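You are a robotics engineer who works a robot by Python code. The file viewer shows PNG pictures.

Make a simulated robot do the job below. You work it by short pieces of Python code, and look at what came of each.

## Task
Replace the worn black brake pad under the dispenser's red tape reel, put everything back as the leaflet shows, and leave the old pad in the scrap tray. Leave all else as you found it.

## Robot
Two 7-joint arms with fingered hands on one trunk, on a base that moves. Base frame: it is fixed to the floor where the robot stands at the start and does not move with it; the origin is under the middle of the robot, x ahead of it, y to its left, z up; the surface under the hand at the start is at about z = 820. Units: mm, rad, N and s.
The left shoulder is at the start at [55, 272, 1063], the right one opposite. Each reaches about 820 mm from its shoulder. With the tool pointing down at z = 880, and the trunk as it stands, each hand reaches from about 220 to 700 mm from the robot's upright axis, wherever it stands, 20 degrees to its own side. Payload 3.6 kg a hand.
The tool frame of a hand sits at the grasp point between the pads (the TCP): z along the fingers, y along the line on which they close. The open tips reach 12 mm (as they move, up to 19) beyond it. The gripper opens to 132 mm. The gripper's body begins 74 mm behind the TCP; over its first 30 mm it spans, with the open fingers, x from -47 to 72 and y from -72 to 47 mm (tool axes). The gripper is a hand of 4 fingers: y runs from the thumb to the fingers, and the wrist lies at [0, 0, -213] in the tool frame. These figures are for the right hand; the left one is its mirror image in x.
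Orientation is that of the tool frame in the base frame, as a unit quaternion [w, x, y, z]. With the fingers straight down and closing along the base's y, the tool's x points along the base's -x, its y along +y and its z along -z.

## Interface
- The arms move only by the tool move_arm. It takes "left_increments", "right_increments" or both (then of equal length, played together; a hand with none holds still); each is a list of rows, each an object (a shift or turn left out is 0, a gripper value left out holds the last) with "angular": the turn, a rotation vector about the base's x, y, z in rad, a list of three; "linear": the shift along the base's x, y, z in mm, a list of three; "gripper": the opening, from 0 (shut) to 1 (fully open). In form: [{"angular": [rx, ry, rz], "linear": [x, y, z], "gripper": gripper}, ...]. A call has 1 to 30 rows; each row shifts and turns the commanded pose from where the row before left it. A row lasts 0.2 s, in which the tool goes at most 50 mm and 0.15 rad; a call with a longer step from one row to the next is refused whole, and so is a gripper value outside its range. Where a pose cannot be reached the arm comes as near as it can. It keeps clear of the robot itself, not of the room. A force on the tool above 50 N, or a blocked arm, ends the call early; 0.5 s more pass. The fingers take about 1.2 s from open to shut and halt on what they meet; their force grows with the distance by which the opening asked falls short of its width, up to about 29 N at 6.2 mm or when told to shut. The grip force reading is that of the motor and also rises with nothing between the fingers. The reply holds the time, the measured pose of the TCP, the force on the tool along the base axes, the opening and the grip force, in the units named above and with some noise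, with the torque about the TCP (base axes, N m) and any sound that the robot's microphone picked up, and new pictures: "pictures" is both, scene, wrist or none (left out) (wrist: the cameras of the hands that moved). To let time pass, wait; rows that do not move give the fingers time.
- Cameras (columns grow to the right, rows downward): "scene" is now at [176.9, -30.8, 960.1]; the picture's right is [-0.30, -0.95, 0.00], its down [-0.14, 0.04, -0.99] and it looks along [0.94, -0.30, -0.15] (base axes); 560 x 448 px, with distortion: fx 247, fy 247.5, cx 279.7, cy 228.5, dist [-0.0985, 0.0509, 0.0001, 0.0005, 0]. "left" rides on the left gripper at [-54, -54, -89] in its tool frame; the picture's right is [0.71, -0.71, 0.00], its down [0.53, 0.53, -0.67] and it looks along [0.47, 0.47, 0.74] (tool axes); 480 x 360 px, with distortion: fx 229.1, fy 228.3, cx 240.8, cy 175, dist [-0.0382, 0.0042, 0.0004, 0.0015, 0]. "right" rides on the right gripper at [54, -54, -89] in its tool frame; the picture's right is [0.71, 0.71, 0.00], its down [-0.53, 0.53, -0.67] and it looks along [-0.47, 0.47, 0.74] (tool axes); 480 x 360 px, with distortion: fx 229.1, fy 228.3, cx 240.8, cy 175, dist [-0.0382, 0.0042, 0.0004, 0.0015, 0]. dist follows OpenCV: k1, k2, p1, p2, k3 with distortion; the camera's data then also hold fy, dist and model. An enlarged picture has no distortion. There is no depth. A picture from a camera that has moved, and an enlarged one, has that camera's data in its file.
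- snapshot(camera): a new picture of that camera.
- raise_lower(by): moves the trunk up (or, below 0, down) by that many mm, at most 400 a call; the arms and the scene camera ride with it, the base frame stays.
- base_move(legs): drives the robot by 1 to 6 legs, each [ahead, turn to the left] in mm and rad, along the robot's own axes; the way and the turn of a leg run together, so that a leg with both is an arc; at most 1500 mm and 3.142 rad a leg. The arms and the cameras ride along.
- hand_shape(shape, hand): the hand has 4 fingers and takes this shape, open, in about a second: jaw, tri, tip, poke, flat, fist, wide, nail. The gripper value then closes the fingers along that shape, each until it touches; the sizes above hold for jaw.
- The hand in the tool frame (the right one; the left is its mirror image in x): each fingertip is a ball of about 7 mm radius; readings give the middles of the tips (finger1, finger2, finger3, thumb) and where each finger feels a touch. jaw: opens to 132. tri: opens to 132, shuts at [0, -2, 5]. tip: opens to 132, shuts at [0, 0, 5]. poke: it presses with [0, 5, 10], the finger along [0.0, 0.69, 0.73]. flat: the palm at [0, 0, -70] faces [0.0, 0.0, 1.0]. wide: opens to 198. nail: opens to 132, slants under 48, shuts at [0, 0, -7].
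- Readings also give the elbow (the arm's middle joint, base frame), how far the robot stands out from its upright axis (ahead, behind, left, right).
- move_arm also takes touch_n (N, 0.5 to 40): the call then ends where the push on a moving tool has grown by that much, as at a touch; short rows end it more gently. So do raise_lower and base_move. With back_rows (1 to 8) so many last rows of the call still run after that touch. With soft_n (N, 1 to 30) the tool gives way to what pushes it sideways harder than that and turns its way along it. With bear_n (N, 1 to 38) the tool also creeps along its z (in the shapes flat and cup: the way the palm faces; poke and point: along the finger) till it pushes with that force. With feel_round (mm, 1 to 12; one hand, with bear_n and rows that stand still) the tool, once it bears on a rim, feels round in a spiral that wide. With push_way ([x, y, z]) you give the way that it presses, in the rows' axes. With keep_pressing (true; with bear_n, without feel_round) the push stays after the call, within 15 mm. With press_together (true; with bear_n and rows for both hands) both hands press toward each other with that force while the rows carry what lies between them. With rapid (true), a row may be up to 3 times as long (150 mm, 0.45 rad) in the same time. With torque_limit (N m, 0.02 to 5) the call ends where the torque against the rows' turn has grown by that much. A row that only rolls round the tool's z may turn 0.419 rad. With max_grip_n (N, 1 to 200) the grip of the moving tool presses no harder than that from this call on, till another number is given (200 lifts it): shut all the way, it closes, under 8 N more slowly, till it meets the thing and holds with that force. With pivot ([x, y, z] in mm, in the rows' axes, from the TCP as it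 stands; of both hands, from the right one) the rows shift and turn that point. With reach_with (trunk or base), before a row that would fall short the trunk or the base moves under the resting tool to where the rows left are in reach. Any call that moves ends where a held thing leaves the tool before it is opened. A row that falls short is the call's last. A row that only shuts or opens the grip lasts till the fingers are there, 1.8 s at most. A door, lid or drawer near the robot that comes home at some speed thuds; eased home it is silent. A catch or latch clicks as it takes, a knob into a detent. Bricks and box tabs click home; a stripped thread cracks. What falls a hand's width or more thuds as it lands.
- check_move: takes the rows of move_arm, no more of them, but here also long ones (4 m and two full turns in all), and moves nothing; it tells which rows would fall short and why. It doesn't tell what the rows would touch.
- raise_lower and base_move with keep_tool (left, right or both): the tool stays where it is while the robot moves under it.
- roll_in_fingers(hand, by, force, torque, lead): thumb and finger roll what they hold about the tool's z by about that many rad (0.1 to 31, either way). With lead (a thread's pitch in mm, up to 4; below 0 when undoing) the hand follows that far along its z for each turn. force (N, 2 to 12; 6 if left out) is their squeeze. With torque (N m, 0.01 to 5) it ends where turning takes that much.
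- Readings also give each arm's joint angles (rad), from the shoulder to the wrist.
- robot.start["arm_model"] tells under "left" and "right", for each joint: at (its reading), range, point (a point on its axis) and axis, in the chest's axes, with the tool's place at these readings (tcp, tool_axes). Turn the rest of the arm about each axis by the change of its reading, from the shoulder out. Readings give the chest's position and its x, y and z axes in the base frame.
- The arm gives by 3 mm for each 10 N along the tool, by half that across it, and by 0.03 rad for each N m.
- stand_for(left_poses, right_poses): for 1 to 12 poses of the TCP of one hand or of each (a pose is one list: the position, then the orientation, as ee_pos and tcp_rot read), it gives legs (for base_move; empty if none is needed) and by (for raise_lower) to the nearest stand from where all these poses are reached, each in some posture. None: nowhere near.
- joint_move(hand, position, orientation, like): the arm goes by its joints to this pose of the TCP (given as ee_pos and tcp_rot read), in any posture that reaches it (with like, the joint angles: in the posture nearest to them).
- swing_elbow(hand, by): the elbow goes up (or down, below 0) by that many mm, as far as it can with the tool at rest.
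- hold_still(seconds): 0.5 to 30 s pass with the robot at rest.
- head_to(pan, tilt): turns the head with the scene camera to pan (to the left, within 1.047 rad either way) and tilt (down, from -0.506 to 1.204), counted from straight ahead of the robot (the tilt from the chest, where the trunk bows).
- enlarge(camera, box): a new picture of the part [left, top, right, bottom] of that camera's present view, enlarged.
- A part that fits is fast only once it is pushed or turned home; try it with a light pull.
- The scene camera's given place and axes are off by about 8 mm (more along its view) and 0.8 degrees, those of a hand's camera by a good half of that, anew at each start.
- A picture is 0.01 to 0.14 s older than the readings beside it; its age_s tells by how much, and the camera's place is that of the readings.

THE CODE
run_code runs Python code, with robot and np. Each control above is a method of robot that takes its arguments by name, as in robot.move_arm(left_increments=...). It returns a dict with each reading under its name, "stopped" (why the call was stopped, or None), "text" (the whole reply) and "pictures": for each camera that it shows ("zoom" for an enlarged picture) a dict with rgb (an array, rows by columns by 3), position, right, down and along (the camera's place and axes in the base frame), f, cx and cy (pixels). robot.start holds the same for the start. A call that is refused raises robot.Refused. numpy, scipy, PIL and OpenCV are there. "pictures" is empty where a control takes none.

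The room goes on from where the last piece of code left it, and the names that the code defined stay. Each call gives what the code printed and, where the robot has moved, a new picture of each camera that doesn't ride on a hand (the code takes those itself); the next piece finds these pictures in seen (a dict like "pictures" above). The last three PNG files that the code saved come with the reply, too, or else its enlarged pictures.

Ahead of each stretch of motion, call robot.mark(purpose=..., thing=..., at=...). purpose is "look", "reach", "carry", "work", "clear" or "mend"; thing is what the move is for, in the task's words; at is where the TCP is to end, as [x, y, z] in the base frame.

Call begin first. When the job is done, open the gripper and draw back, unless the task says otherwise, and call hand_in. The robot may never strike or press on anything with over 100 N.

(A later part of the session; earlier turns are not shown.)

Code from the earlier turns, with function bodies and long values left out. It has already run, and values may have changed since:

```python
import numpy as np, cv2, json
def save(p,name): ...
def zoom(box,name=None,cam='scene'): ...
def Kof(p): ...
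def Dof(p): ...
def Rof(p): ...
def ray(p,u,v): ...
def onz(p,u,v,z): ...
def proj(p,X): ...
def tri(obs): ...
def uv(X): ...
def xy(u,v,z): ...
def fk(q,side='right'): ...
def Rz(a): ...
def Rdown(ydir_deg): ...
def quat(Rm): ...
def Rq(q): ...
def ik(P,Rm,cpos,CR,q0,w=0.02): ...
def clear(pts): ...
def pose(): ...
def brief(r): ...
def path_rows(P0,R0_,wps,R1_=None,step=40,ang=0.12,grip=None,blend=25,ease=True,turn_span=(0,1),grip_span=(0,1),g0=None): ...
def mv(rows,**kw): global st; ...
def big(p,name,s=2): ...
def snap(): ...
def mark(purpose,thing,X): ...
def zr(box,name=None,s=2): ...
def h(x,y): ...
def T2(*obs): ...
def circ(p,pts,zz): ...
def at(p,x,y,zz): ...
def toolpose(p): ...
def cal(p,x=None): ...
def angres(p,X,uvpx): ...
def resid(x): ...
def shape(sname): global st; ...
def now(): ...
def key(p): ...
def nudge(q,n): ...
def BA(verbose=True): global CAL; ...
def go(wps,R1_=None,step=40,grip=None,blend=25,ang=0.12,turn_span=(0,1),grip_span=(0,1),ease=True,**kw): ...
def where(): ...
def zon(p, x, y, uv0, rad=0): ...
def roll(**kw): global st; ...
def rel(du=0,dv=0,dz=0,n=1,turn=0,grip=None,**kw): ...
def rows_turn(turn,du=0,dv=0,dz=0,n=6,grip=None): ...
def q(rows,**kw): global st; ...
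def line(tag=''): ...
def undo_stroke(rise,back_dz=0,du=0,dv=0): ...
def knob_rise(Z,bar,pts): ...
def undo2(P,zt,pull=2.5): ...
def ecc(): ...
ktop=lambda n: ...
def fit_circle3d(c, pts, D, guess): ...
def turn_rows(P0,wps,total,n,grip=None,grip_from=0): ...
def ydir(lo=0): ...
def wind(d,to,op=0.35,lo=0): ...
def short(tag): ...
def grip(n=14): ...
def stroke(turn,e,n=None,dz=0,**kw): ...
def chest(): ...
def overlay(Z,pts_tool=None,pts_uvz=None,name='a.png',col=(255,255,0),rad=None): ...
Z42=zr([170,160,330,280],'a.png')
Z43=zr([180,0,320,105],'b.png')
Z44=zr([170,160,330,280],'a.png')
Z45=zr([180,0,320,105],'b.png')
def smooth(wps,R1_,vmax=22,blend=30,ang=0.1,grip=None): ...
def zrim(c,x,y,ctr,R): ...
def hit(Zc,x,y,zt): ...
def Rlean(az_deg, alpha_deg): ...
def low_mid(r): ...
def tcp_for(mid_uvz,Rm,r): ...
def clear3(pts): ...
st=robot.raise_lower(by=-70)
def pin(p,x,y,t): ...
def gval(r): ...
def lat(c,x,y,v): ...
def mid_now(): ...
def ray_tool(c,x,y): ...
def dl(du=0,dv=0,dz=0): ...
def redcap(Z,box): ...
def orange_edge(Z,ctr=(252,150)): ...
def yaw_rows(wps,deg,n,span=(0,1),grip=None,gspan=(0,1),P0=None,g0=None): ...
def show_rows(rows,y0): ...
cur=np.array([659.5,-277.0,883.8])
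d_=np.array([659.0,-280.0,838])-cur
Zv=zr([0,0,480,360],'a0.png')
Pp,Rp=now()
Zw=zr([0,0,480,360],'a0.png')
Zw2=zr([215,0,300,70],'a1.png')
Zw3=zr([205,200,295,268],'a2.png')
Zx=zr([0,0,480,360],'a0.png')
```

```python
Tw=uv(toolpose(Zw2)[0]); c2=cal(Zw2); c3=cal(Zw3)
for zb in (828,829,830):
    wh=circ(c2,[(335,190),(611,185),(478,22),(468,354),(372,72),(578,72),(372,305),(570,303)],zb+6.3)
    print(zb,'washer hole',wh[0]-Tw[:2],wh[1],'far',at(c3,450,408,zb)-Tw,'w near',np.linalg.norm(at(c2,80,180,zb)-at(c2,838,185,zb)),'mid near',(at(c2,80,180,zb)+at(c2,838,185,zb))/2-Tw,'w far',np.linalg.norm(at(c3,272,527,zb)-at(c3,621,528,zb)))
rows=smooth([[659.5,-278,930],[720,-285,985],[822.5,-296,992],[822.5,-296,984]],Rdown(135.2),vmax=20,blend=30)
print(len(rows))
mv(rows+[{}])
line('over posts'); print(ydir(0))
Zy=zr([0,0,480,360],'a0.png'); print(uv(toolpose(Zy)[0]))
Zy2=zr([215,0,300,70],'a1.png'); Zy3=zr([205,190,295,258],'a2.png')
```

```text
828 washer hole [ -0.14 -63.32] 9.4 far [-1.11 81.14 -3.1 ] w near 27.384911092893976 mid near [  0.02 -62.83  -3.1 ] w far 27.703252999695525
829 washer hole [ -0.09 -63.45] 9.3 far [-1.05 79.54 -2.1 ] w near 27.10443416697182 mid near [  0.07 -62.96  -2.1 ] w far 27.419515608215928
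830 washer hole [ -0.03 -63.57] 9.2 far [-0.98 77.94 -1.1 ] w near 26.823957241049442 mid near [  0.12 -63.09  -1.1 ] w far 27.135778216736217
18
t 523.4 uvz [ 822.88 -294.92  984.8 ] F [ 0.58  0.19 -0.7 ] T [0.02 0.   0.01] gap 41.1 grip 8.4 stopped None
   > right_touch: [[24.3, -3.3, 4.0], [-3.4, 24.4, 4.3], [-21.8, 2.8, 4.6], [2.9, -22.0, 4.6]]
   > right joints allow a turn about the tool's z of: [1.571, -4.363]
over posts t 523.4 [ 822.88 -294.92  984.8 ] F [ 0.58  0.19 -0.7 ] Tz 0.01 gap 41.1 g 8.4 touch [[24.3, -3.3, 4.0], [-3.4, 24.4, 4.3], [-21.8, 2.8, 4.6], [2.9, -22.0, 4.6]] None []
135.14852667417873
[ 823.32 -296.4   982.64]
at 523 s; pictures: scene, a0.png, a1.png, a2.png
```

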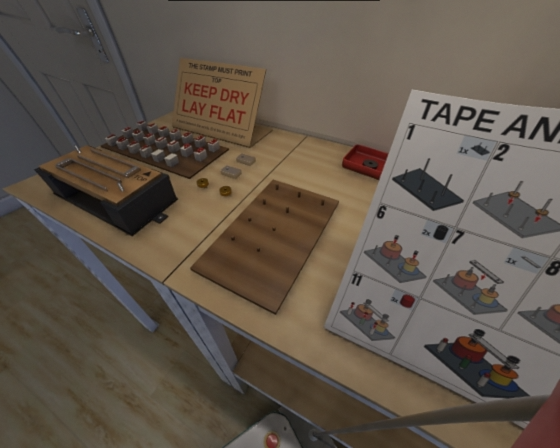

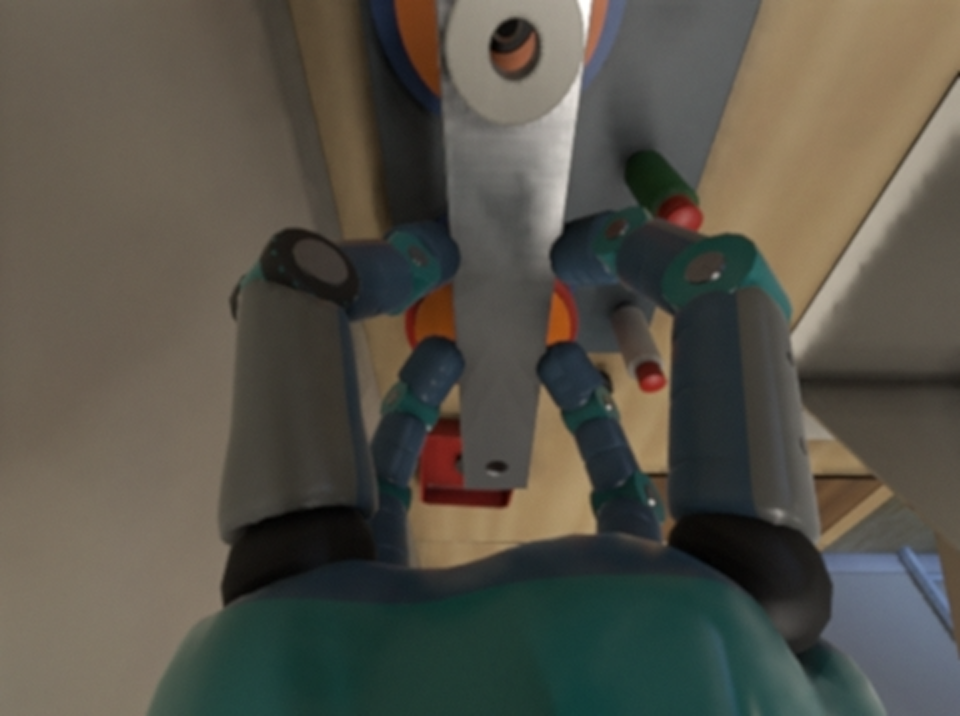

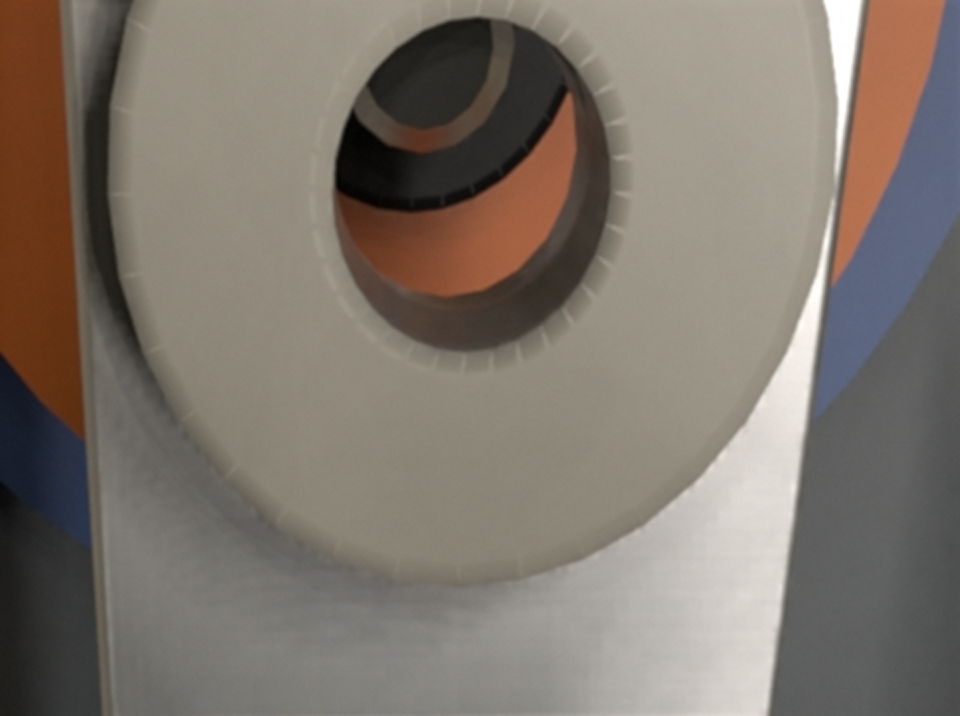

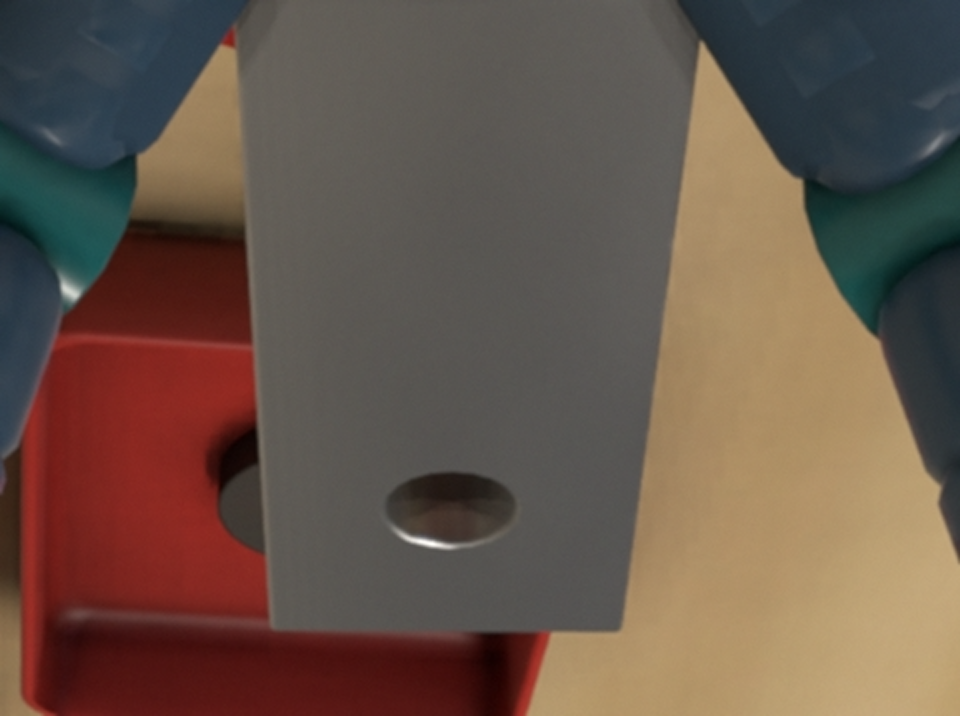

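```python
Zy4=zr([195,125,345,210],'a0.png')
Ty=uv(toolpose(Zy2)[0]); c2=cal(Zy2); c3=cal(Zy3)
zb=Ty[2]-2.1
wh=circ(c2,[(334,185),(610,182),(478,17),(468,350),(371,68),(577,68),(371,301),(569,299)],zb+6.3)
print('washer hole',wh,'far',at(c3,452,510,zb))
print('post tip',circ(c2,[(492,25),(490,65),(470,105),(430,126),(395,122),(368,92)],956),circ(c2,[(514,25),(508,80),(480,128),(420,152),(380,140),(355,105)],955))
print('spacer',circ(c2,[(340,192),(415,211),(480,193),(535,148),(567,95)],931))
print(uv(toolpose(Z44)[0]),uv(toolpose(Z45)[0]))
big(Z44,'a1.png'); big(Z45,'a2.png')
```

```text
washer hole (array([ 823.13, -359.91]), np.float64(9.3), 0.05) far [ 822.33 -217.91  980.54]
post tip (array([ 823.78, -361.32]), np.float64(5.9), 0.03) (array([ 823.62, -361.15]), np.float64(7.6), 0.04)
spacer (array([ 823.42, -361.1 ]), np.float64(18.1), 0.01)
[ 822.16 -289.95  967.02] [ 822.16 -289.95  967.02]
at 523 s; pictures: a0.png, a1.png, a2.png
```

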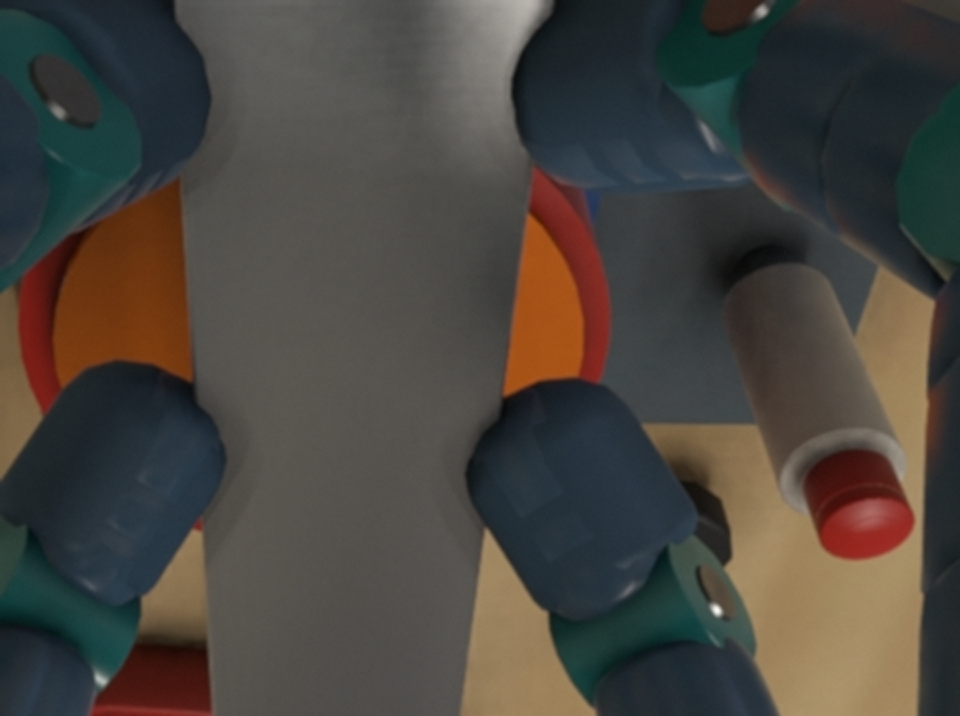

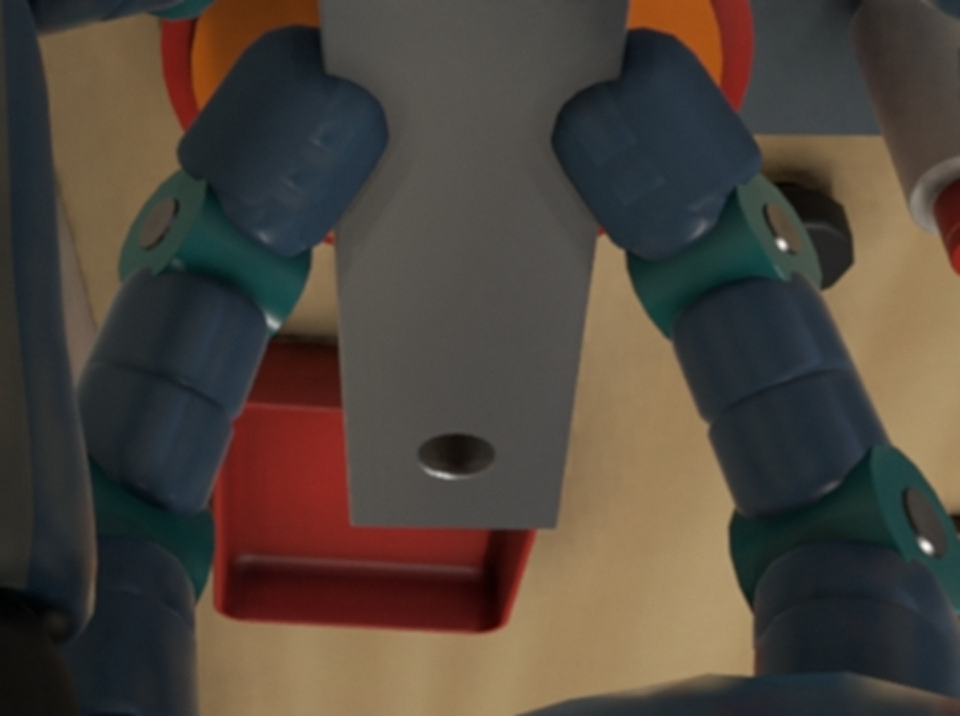

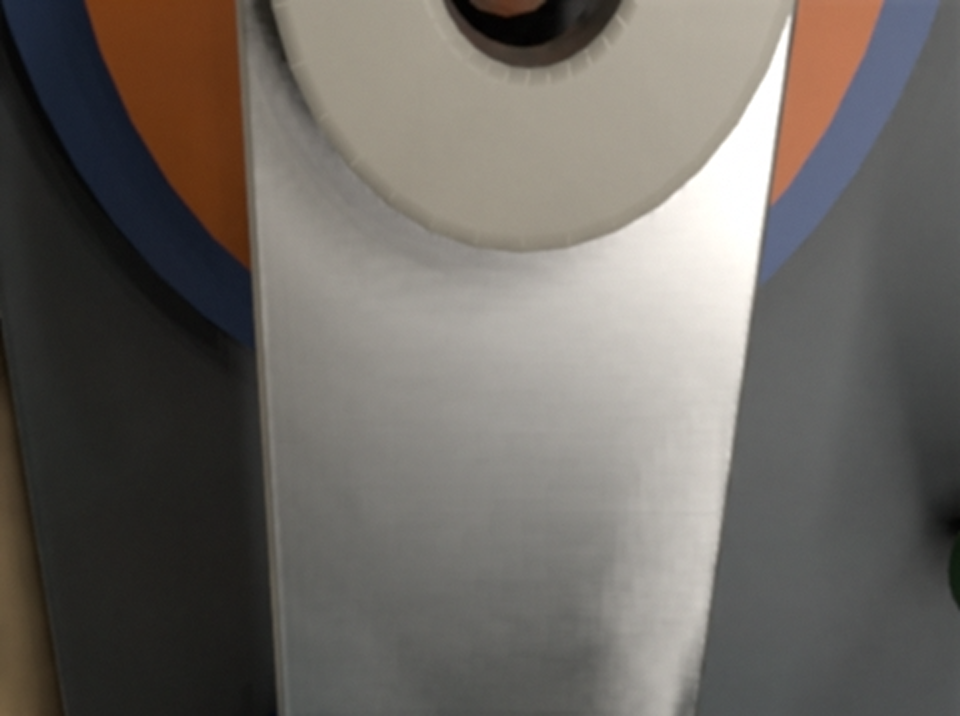

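```python
c4=cal(Zy4)
print('cap',circ(c4,[(53,340),(62,285),(85,232),(61,385),(584,335),(575,285),(555,245),(528,212),(581,375)],896.5))
print('reel',circ(c4,[(18,315),(25,272),(28,385),(43,412),(610,315),(601,255),(575,205),(537,170),(601,380)],893))
print('plate edge',at(c4,650,423,835.5),at(c4,755,423,835.5),'knob',at(c4,731,555,839.5))
c44=cal(Z44); T44=uv(toolpose(Z44)[0])
print('ref far hole',at(c44,457,456,T44[2]-2.0),'cap edges',(at(c44,191,55,896.5)+at(c44,722,52,896.5))/2,'reel',(at(c44,160,40,893)+at(c44,753,35,893))/2)
print('now cap edges',(at(c4,53,340,896.5)+at(c4,584,335,896.5))/2,'reel',(at(c4,18,315,893)+at(c4,610,315,893))/2)
print('tray corner ref',at(c44,508,625,848),at(c44,216,600,848),'knob',at(c44,853,255,839.5))
print('tray now',at(c3,23,680,848))
```

```text
cap (array([ 823.61, -217.9 ]), np.float64(85.9), 0.31)
reel (array([ 824.1 , -216.97]), np.float64(97.0), 0.21)
plate edge [ 746.66 -148.8   835.5 ] [ 722.99 -149.07  835.5 ] knob [ 720.96 -109.34  839.5 ]
ref far hole [ 822.12 -213.28  965.02] cap edges [ 821.53 -222.57  896.5 ] reel [ 821.54 -223.    893.  ]
now cap edges [ 823.62 -222.82  896.5 ] reel [ 824.3  -224.64  893.  ]
tray corner ref [796.56  72.6  848.  ] [893.03  56.59 848.  ] knob [ 718.6  -107.75  839.5 ]
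tray now [894.25  50.55 848.  ]
at 523 s; pictures: none, as the robot has not moved
```

```python
mv([{'linear':dl(0.3,-0.4,-4),'angular':[0,0,np.radians(-0.12)]},{'linear':dl(0.4,-0.5,-6),'angular':[0,0,np.radians(-0.13)]},{'linear':dl(0,0,-3.5)},{'linear':dl(0,0,-1.5)},{},{}])
line('near'); print(ydir(0))
Zz2=zr([215,0,300,70],'a1.png'); Zz3=zr([205,190,295,258],'a2.png'); Zz4=zr([195,135,345,220],'a0.png'); print(uv(toolpose(Zz2)[0]))
```

```text
t 525.1 uvz [ 823.14 -297.31  968.3 ] F [ 0.4   0.06 -1.  ] T [-0.04  0.    0.01] gap 41.2 grip 8.3 stopped None
   > left_mean force: [0.07, 0.14, -0.02]
   > right_mean force: [-0.28, 0.06, -1.03]
   > right_touch: [[24.0, -2.6, 4.4], [-3.1, 23.9, 3.9], [-22.3, 3.3, 4.4], [2.4, -21.9, 4.5]]
   > right joints allow a turn about the tool's z of: [1.571, -4.363]
near t 525.1 [ 823.14 -297.31  968.3 ] F [-0.29  0.02 -1.03] Tz 0.01 gap 41.2 g 8.3 touch [[24.0, -2.6, 4.4], [-3.1, 23.9, 3.9], [-22.3, 3.3, 4.4], [2.4, -21.9, 4.5]] None []
135.25318197716376
[ 823.11 -298.76  969.  ]
at 525 s; pictures: scene, a1.png, a2.png, a0.png
```

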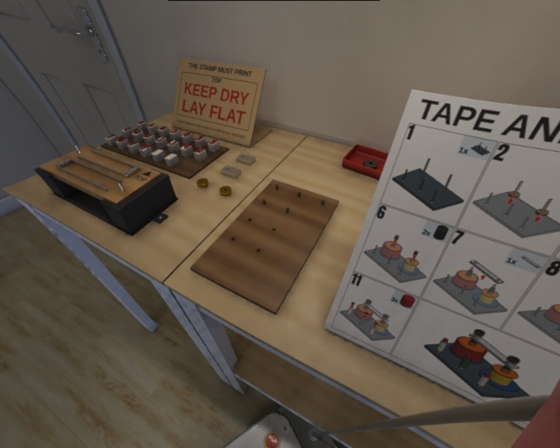

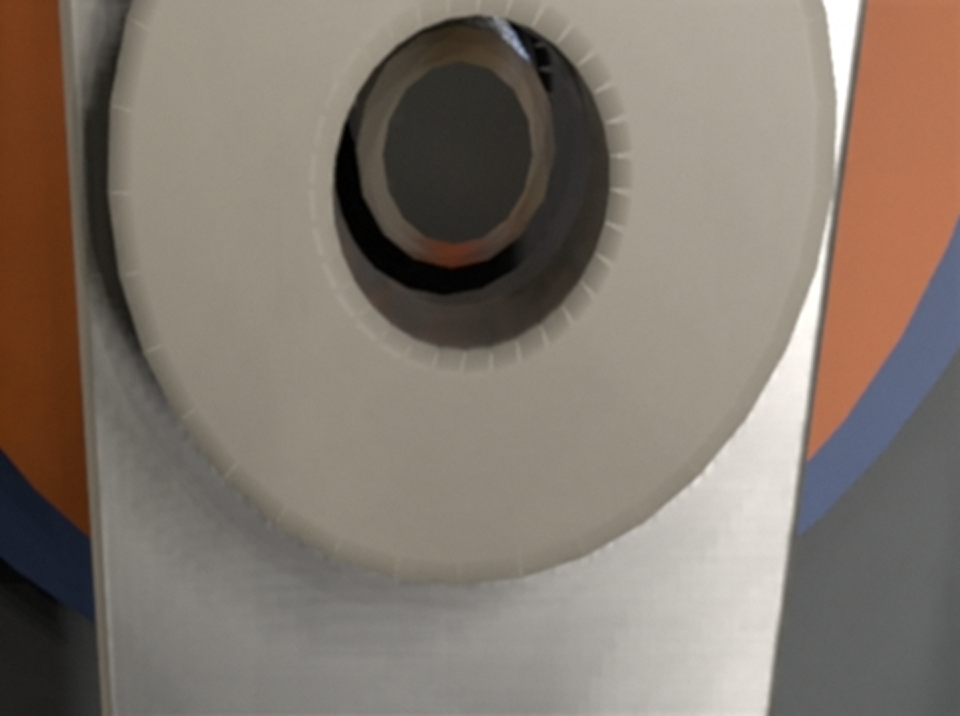

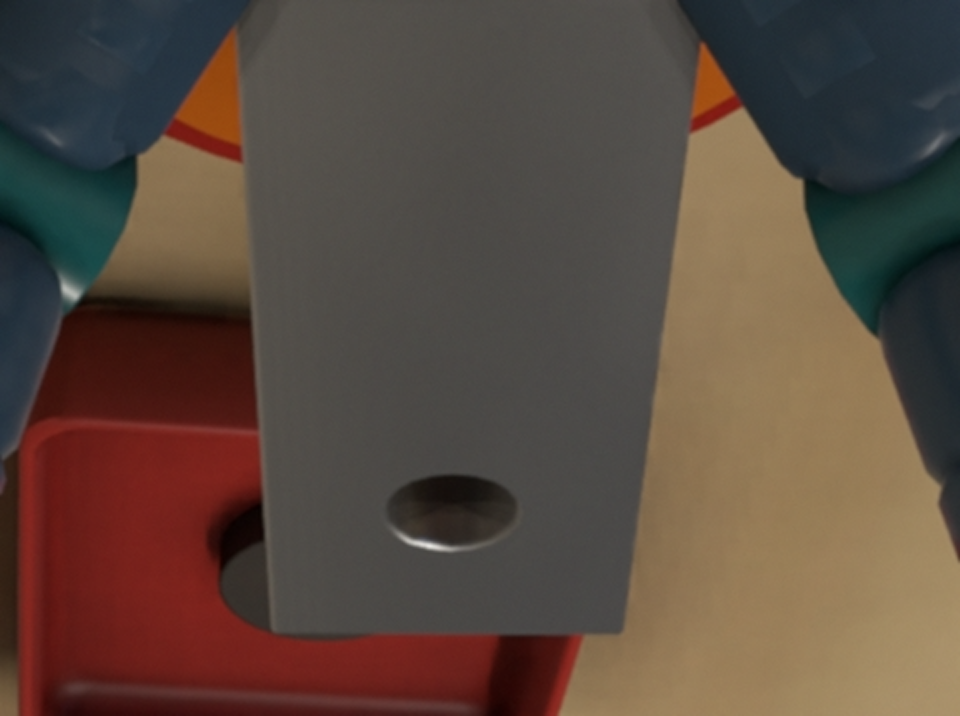

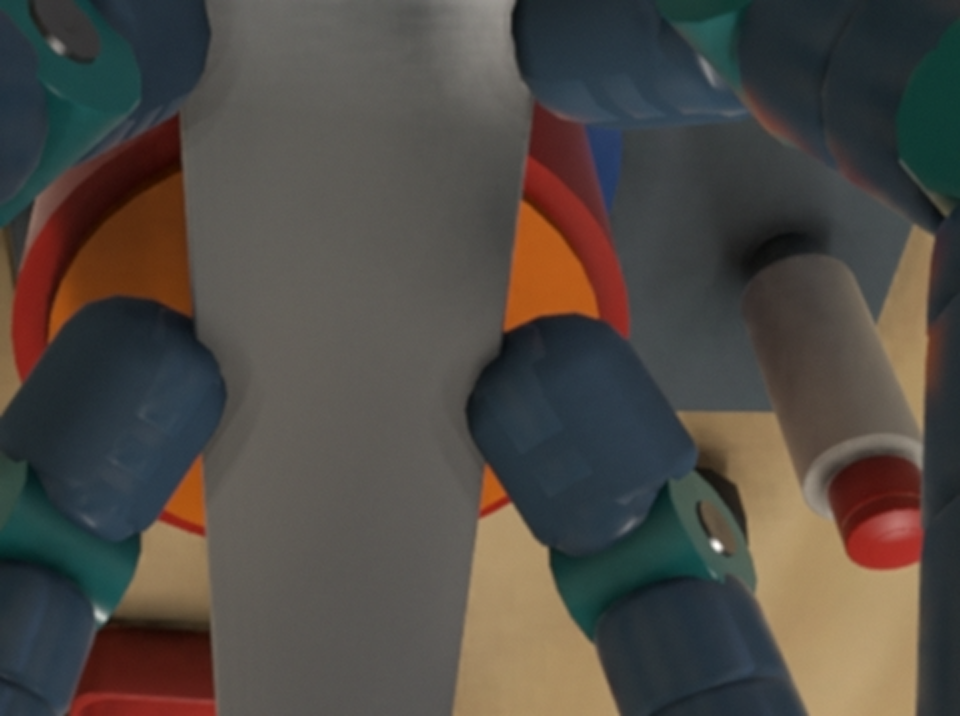

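```python
Tz=uv(toolpose(Zz2)[0]); c2=cal(Zz2); c3=cal(Zz3); c4=cal(Zz4); zb=Tz[2]-2.1
print('washer hole',circ(c2,[(334,183),(610,180),(478,15),(468,348),(371,66),(577,66),(371,299),(569,297)],zb+6.3))
print('post tip',circ(c2,[(385,152),(532,150),(460,62),(455,241),(405,85),(513,85),(405,215),(508,215)],956))
print('far hole',at(c3,453,513,zb))
print('cap',circ(c4,[(49,338),(70,272),(110,215),(182,168),(524,197),(570,250),(598,315),(163,512),(205,525),(480,507),(508,492)],896.5))
print('reel',circ(c4,[(12,325),(25,265),(70,190),(130,145),(527,153),(590,220),(625,295),(629,335),(20,380),(160,520),(205,535),(480,518),(512,502)],893))
print('knob',at(c4,747,522,839.5))
```

```text
washer hole (array([ 823.04, -362.33]), np.float64(9.3), 0.05)
post tip (array([ 822.69, -361.37]), np.float64(5.9), 0.05)
far hole [ 821.88 -219.77  966.9 ]
cap (array([ 822.27, -217.01]), np.float64(86.0), 0.34)
reel (array([ 822.9, -216.3]), np.float64(97.0), 0.26)
knob [ 720.46 -115.75  839.5 ]
at 525 s; pictures: none, as the robot has not moved
```

```python
mv([{'linear':dl(-0.2,0.6,-1),'angular':[0,0,np.radians(-0.1)]}]+[{'linear':dl(0,0,-1.5)}]*4+[{'linear':dl(0,0,-2)}]*2+[{},{}],touch_n=2.5)
line('feed'); print(ydir(0))
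Zz2=zr([215,0,300,70],'a1.png'); Zz3=zr([205,190,295,258],'a2.png'); print(uv(toolpose(Zz2)[0]))
```

```text
t 527.4 uvz [ 822.63 -296.58  958.1 ] F [-0.33 -0.46 -0.7 ] T [-0.02 -0.    0.01] gap 41.2 grip 7.7 stopped None
   > left_mean force: [0.25, 0.17, -0.18]
   > right_mean force: [-0.02, 0.09, -1.39]
   > right_touch: [[23.3, -3.3, 4.4], [-2.6, 23.6, 4.5], [-22.3, 3.2, 3.9], [3.3, -21.9, 5.5]]
   > right joints allow a turn about the tool's z of: [1.571, -4.363]
feed t 527.4 [ 822.63 -296.58  958.1 ] F [-0.03  0.09 -1.39] Tz 0.01 gap 41.2 g 7.7 touch [[23.3, -3.3, 4.4], [-2.6, 23.6, 4.5], [-22.3, 3.2, 3.9], [3.3, -21.9, 5.5]] None []
135.1628195645978
[ 822.74 -296.18  958.94]
at 527 s; pictures: scene, a1.png, a2.png
```

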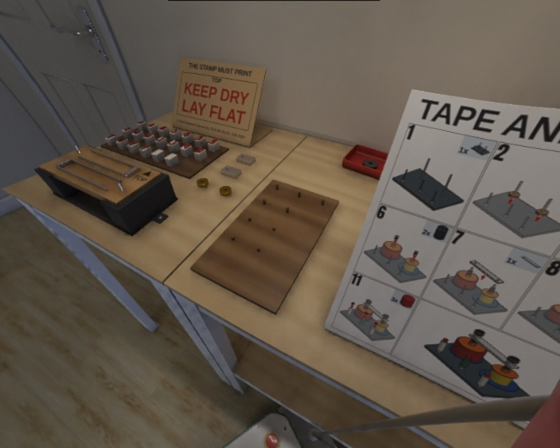

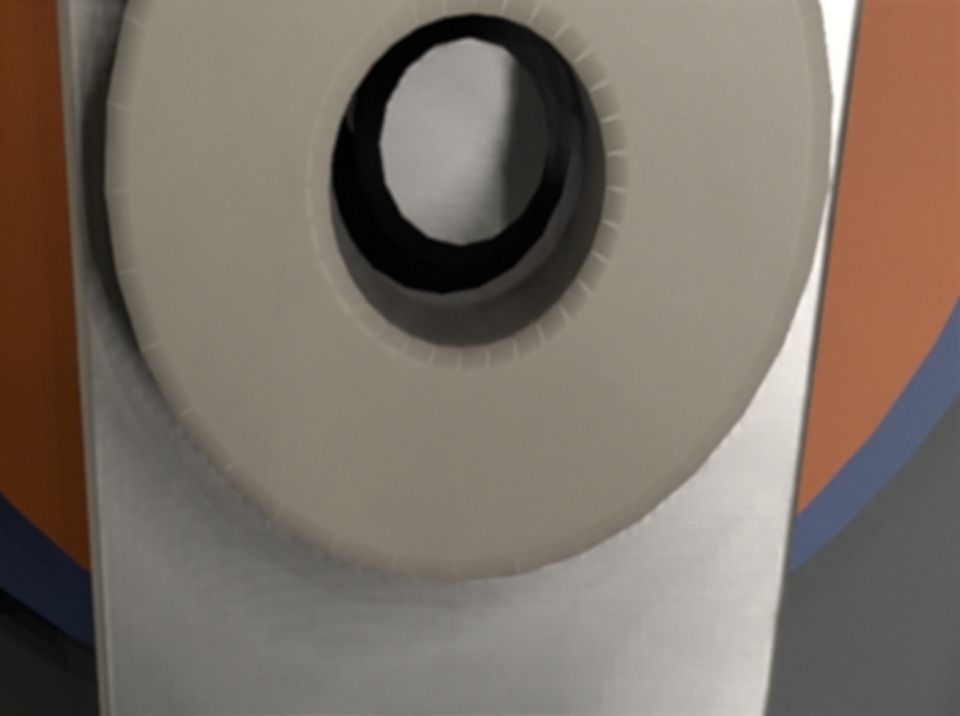

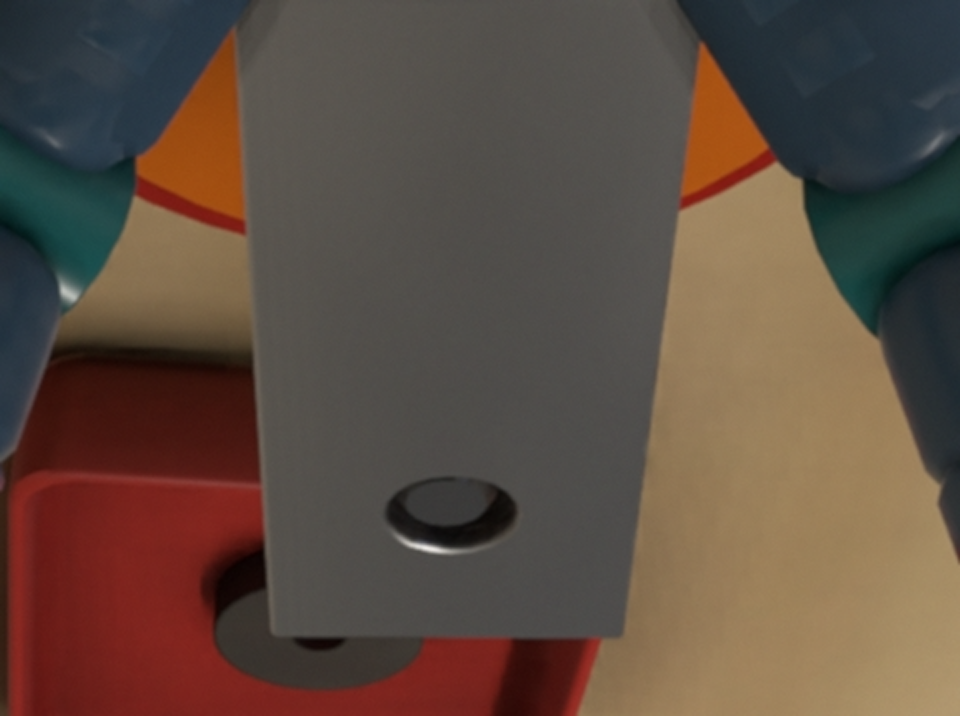

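```python
mv([{'linear':dl(0,0,-2)}]*2+[{'linear':dl(0,0,-3)}]*3+[{'linear':dl(0,0,-1.5)}]*2+[{'linear':dl(0,0,-1)}]*4,touch_n=3.5)
line('seat'); print(ydir(0))
Zz=zr([0,0,480,360],'a0.png'); print(uv(toolpose(Zz)[0]))
Zz2=zr([215,0,300,70],'a1.png'); Zz3=zr([205,200,295,268],'a2.png')
```

```text
t 528.9 uvz [ 822.28 -298.25  950.6 ] F [ 0.01 -0.71 -1.8 ] T [ 0.01 -0.01 -0.07] gap 37.9 grip 7.6 stopped stopped in row 5 (right hand): the force on the tool changed by as much as was asked; the commanded pose now lies on the row's line, as far along as the tool got
   > right_touch: [[23.5, -3.3, 11.1], [-2.9, 23.6, 10.8], [-22.9, 2.9, 11.7], [5.2, -23.8, 11.3]]
   > right joints allow a turn about the tool's z of: [1.571, -4.363]
   > stopped in row 5 (right hand): the force on the tool changed by as much as was asked; the commanded pose now lies on the row's line, as far along as the tool got
seat t 528.9 [ 822.28 -298.25  950.6 ] F [ 0.01 -0.71 -1.8 ] Tz -0.07 gap 37.9 g 7.6 touch [[23.5, -3.3, 11.1], [-2.9, 23.6, 10.8], [-22.9, 2.9, 11.7], [5.2, -23.8, 11.3]] stopped in row 5 (right hand): the force on the tool changed by as much as was asked; the commanded pose now lies on the row's line, as far along as the tool got ["stopped in row 5 (right hand): the force on the tool changed by as much as was asked; the commanded pose now lies on the row's line, as far along as the tool got"]
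135.0951655602115
[ 823.01 -298.47  950.77]
at 529 s; pictures: scene, a0.png, a1.png, a2.png
```

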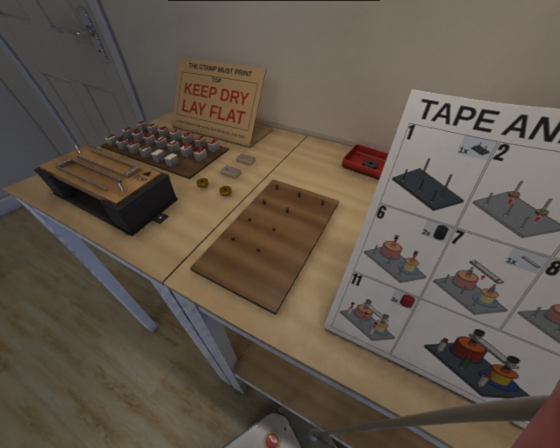

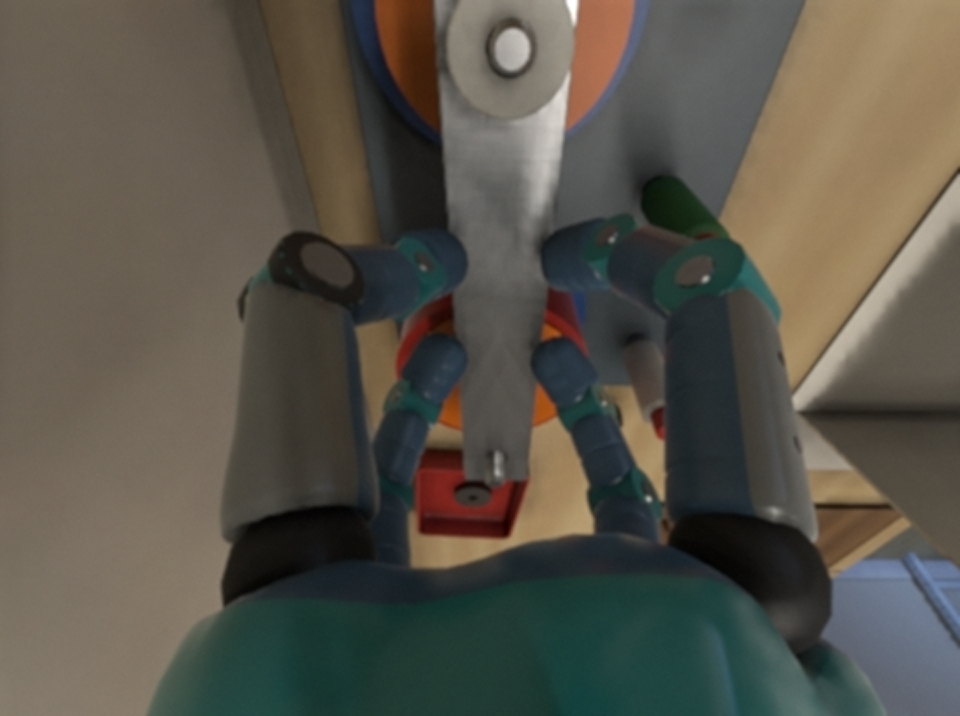

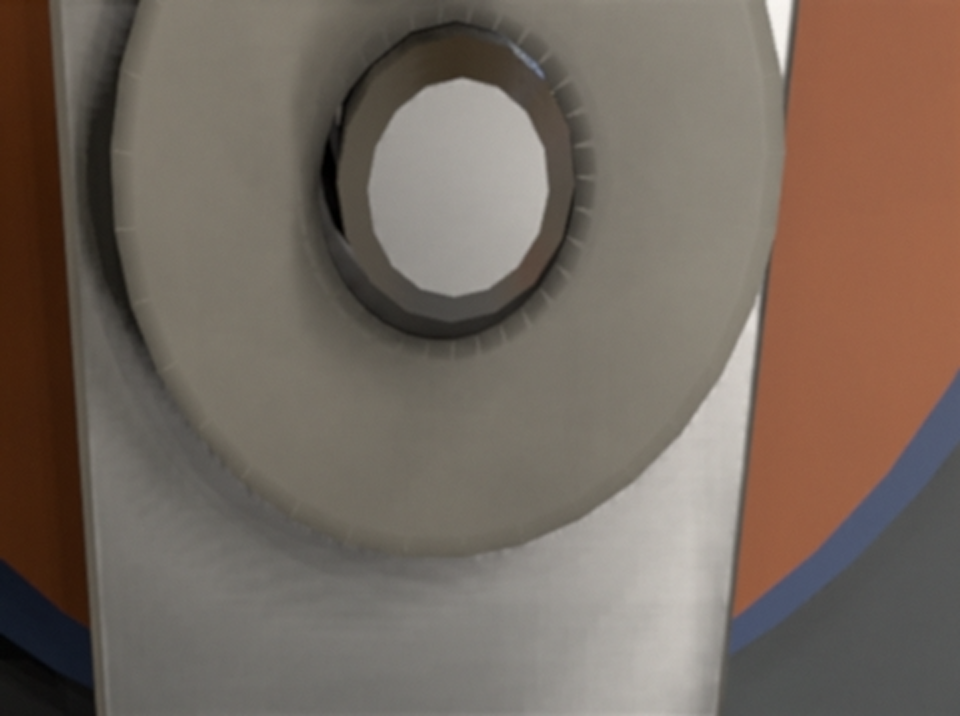

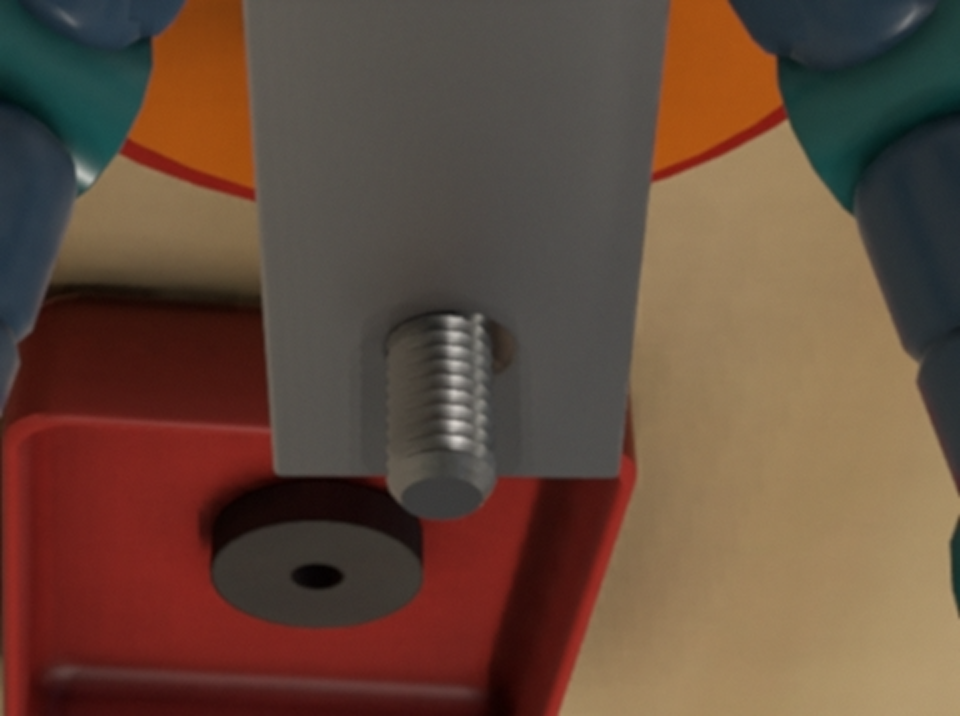

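```python
mark('clear','bar',[822.5,-298,985])
mv([{'gripper':0.42},{'linear':[0,0,8]},{'linear':[0,0,16]},{'linear':[0,0,10]}],max_grip_n=10)
line('clear')
Za1=zr([0,0,480,360],'a0.png'); print(uv(toolpose(Za1)[0]))
Za2=zr([215,0,300,70],'a1.png'); Za3=zr([205,165,295,233],'a2.png')
```

```text
t 530.9 uvz [ 822.56 -298.11  983.9 ] F [-0.16  0.38 -0.9 ] T [ 0.01  0.01 -0.01] gap 56.7 grip 0.0 stopped None
   > right joints allow a turn about the tool's z of: [1.571, -4.363]
clear t 530.9 [ 822.56 -298.11  983.9 ] F [-0.16  0.38 -0.9 ] Tz -0.01 gap 56.7 g 0.0 touch None None []
[ 824.09 -297.27  984.34]
at 531 s; pictures: scene, a0.png, a1.png, a2.png
```

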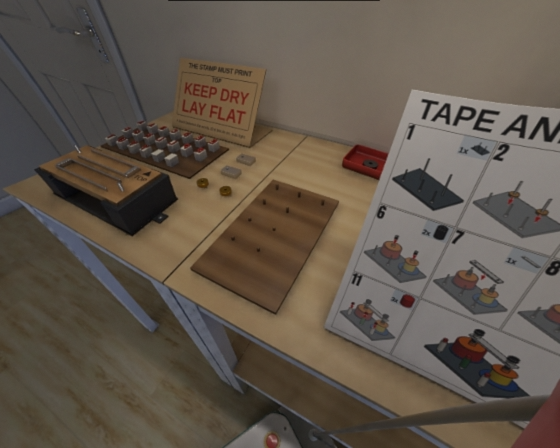

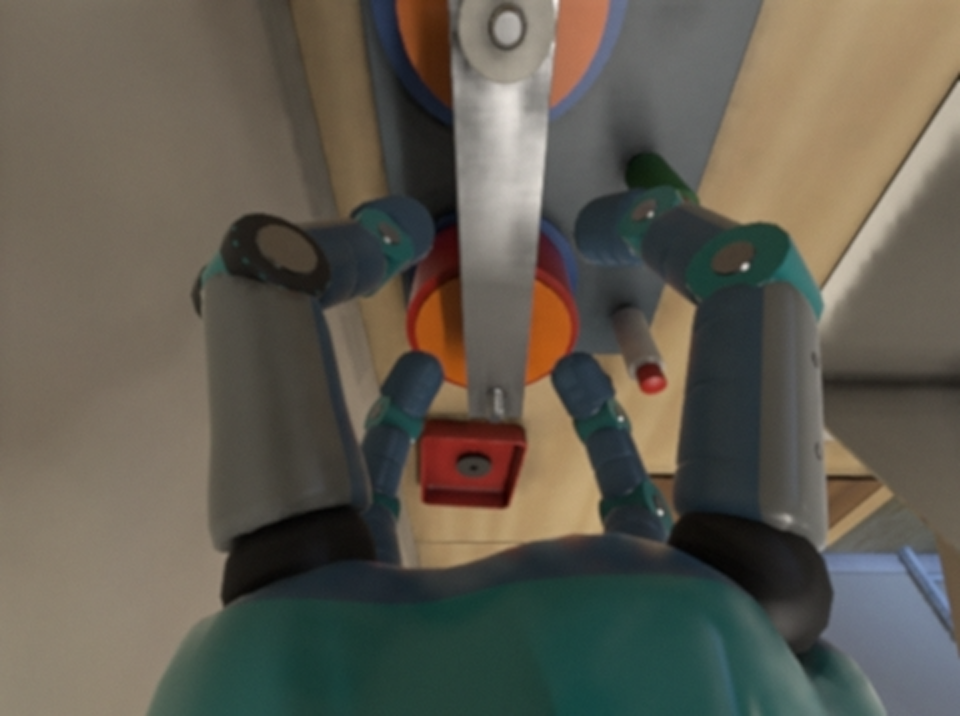

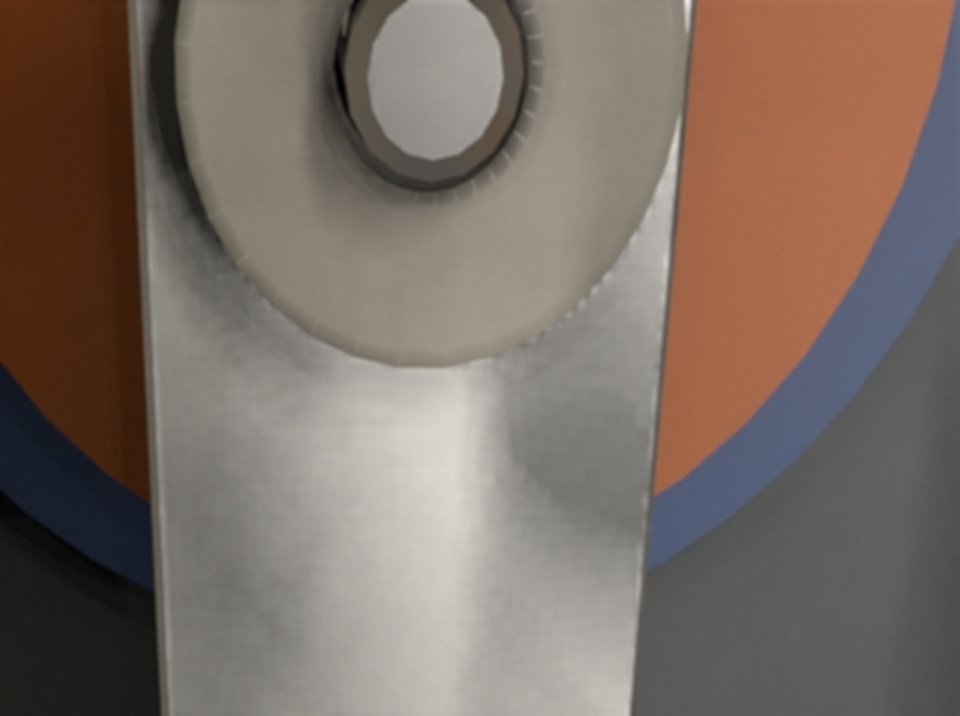

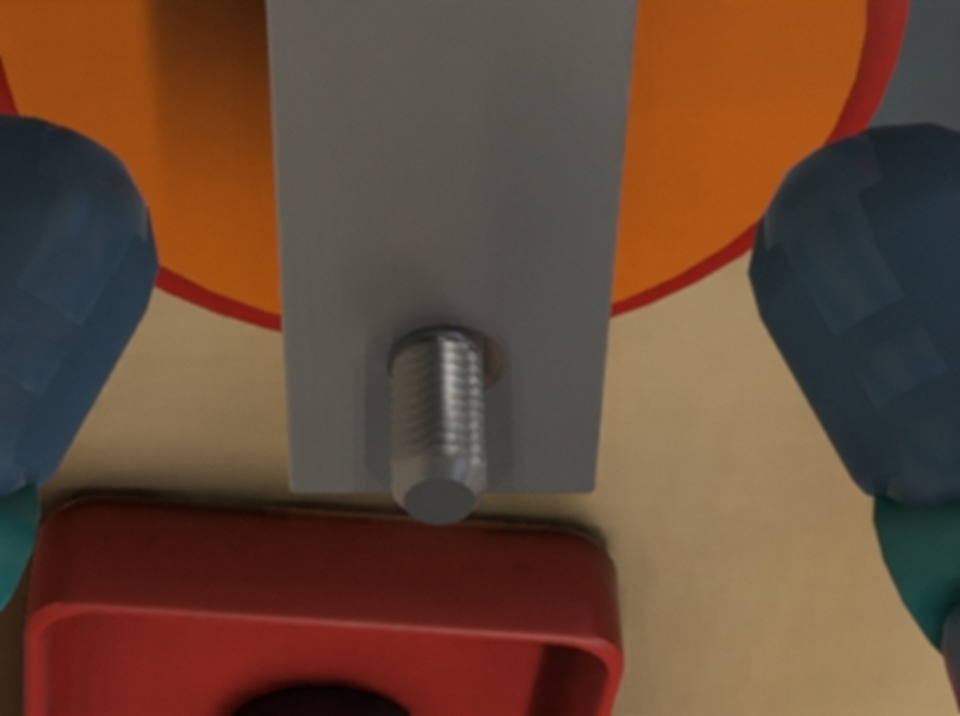

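```python
c2=cal(Za2); c3=cal(Za3)
tip=at(c3,440,501,956); print('red tip',tip)
for zz in (939,940,941,942,943):
    print(zz,'w near',round(np.linalg.norm(at(c2,133,30,zz)-at(c2,693,30,zz)),2),'w far',round(np.linalg.norm(at(c3,292,492,zz)-at(c3,594,491,zz)),2),'far hole',at(c3,445,362,zz))
print('post foot z',zrim(c3,437,330,tip[:2],4))
big(Z42,'a0.png'); big(Z43,'a1.png'); print(uv(toolpose(Z42)[0]))
```

```text
red tip [ 823.41 -217.45  956.  ]
939 w near 27.98 w far 27.84 far hole [ 822.68 -215.33  939.  ]
940 w near 27.78 w far 27.64 far hole [ 822.73 -216.45  940.  ]
941 w near 27.58 w far 27.44 far hole [ 822.77 -217.56  941.  ]
942 w near 27.38 w far 27.24 far hole [ 822.82 -218.68  942.  ]
943 w near 27.18 w far 27.05 far hole [ 822.86 -219.8   943.  ]
post foot z 940.9
[ 822.39 -289.55  941.17]
at 531 s; pictures: a0.png, a1.png
```

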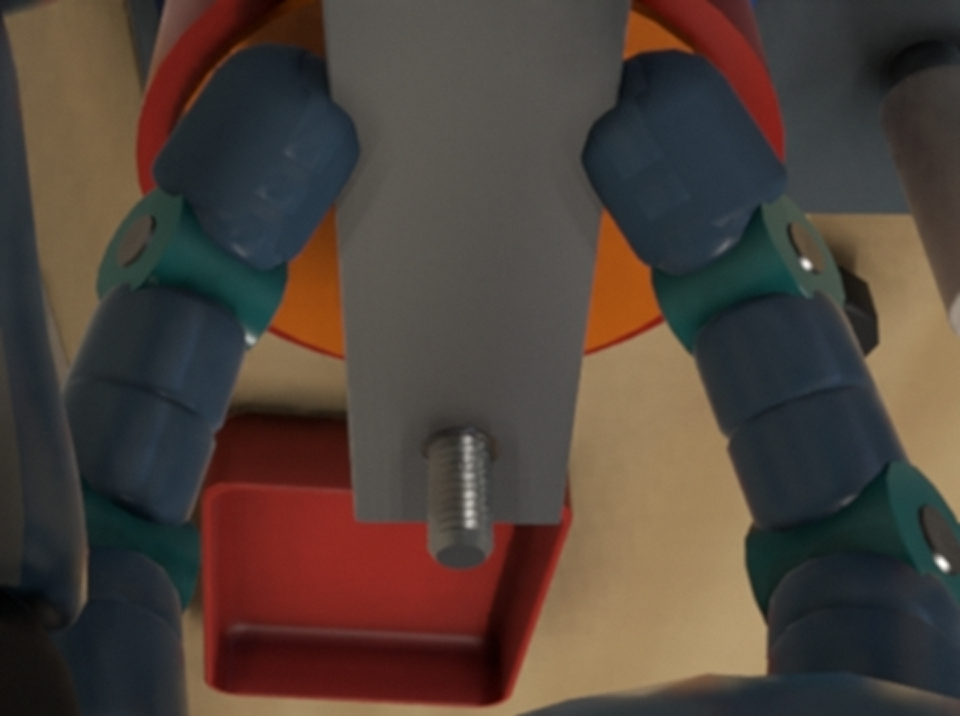

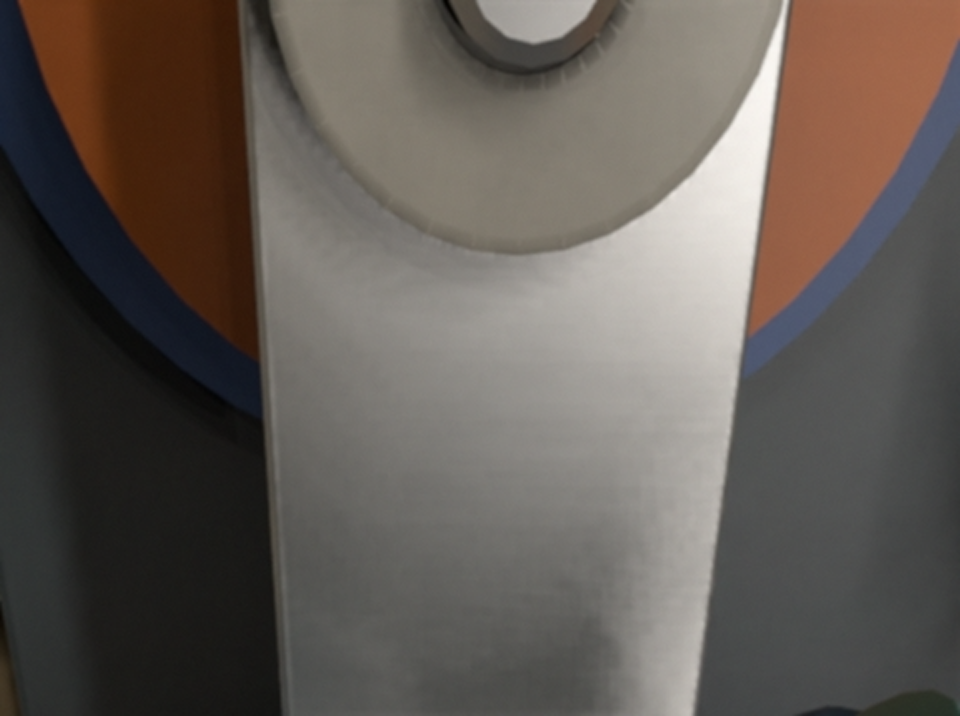

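```python
mark('reach','white washer',[724.5,-49.5,824])
shape('nail')
R155=Rdown(155)
go([[790,-200,985],[735,-75,935],[724.5,-49.5,900],[724.5,-49.5,868]],R155,step=38,grip=34/132,blend=25,grip_span=(0.1,0.7))
mv([{}])
line('hover washer'); print(st['right_fingertips'],st['right_elbow'])
Zb1=zr([0,0,480,360],'a0.png'); print(uv(toolpose(Zb1)[0]))
Zb2=zr([190,80,310,180],'a1.png')
```

```text
t 531.8 uvz [ 822.56 -298.11  983.6 ] F [ 0.14 -0.28 -1.2 ] T [-0.01 -0.01  0.  ] gap 126.1 grip 0.2 stopped None
[[89.8, -0.2, -3.4], [-0.2, 71.9, 5.0], [-92.0, -1.0, -6.2], [0.2, -71.7, 6.5]]
t 534.3 uvz [724.12 -47.52 868.8 ] F [-1.    0.56  0.9 ] T [-0.03  0.06  0.03] gap 35.1 grip 0.1 stopped None
   > right joints allow a turn about the tool's z of: [1.047, -5.061]
t 534.6 uvz [724.25 -47.7  869.  ] F [ 0.23 -0.17  0.4 ] T [0.02 0.03 0.  ] gap 34.7 grip 0.0 stopped None
   > left_mean force: [0.27, -0.14, 0.35]
   > right_mean force: [0.04, 0.46, -0.25]
   > right joints allow a turn about the tool's z of: [1.047, -5.061]
hover washer t 534.6 [724.25 -47.7  869.  ] F [-0.03  0.46 -0.25] Tz 0.0 gap 34.7 g 0.0 touch None None []
[[96.5, 0.3, -9.1], [-0.2, 24.8, -7.4], [-94.9, 0.6, -8.1], [0.0, -23.8, -7.2]] [648.0, -384.9, 1252.6]
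[723.99 -48.23 868.28]
at 535 s; pictures: scene, a0.png, a1.png
```

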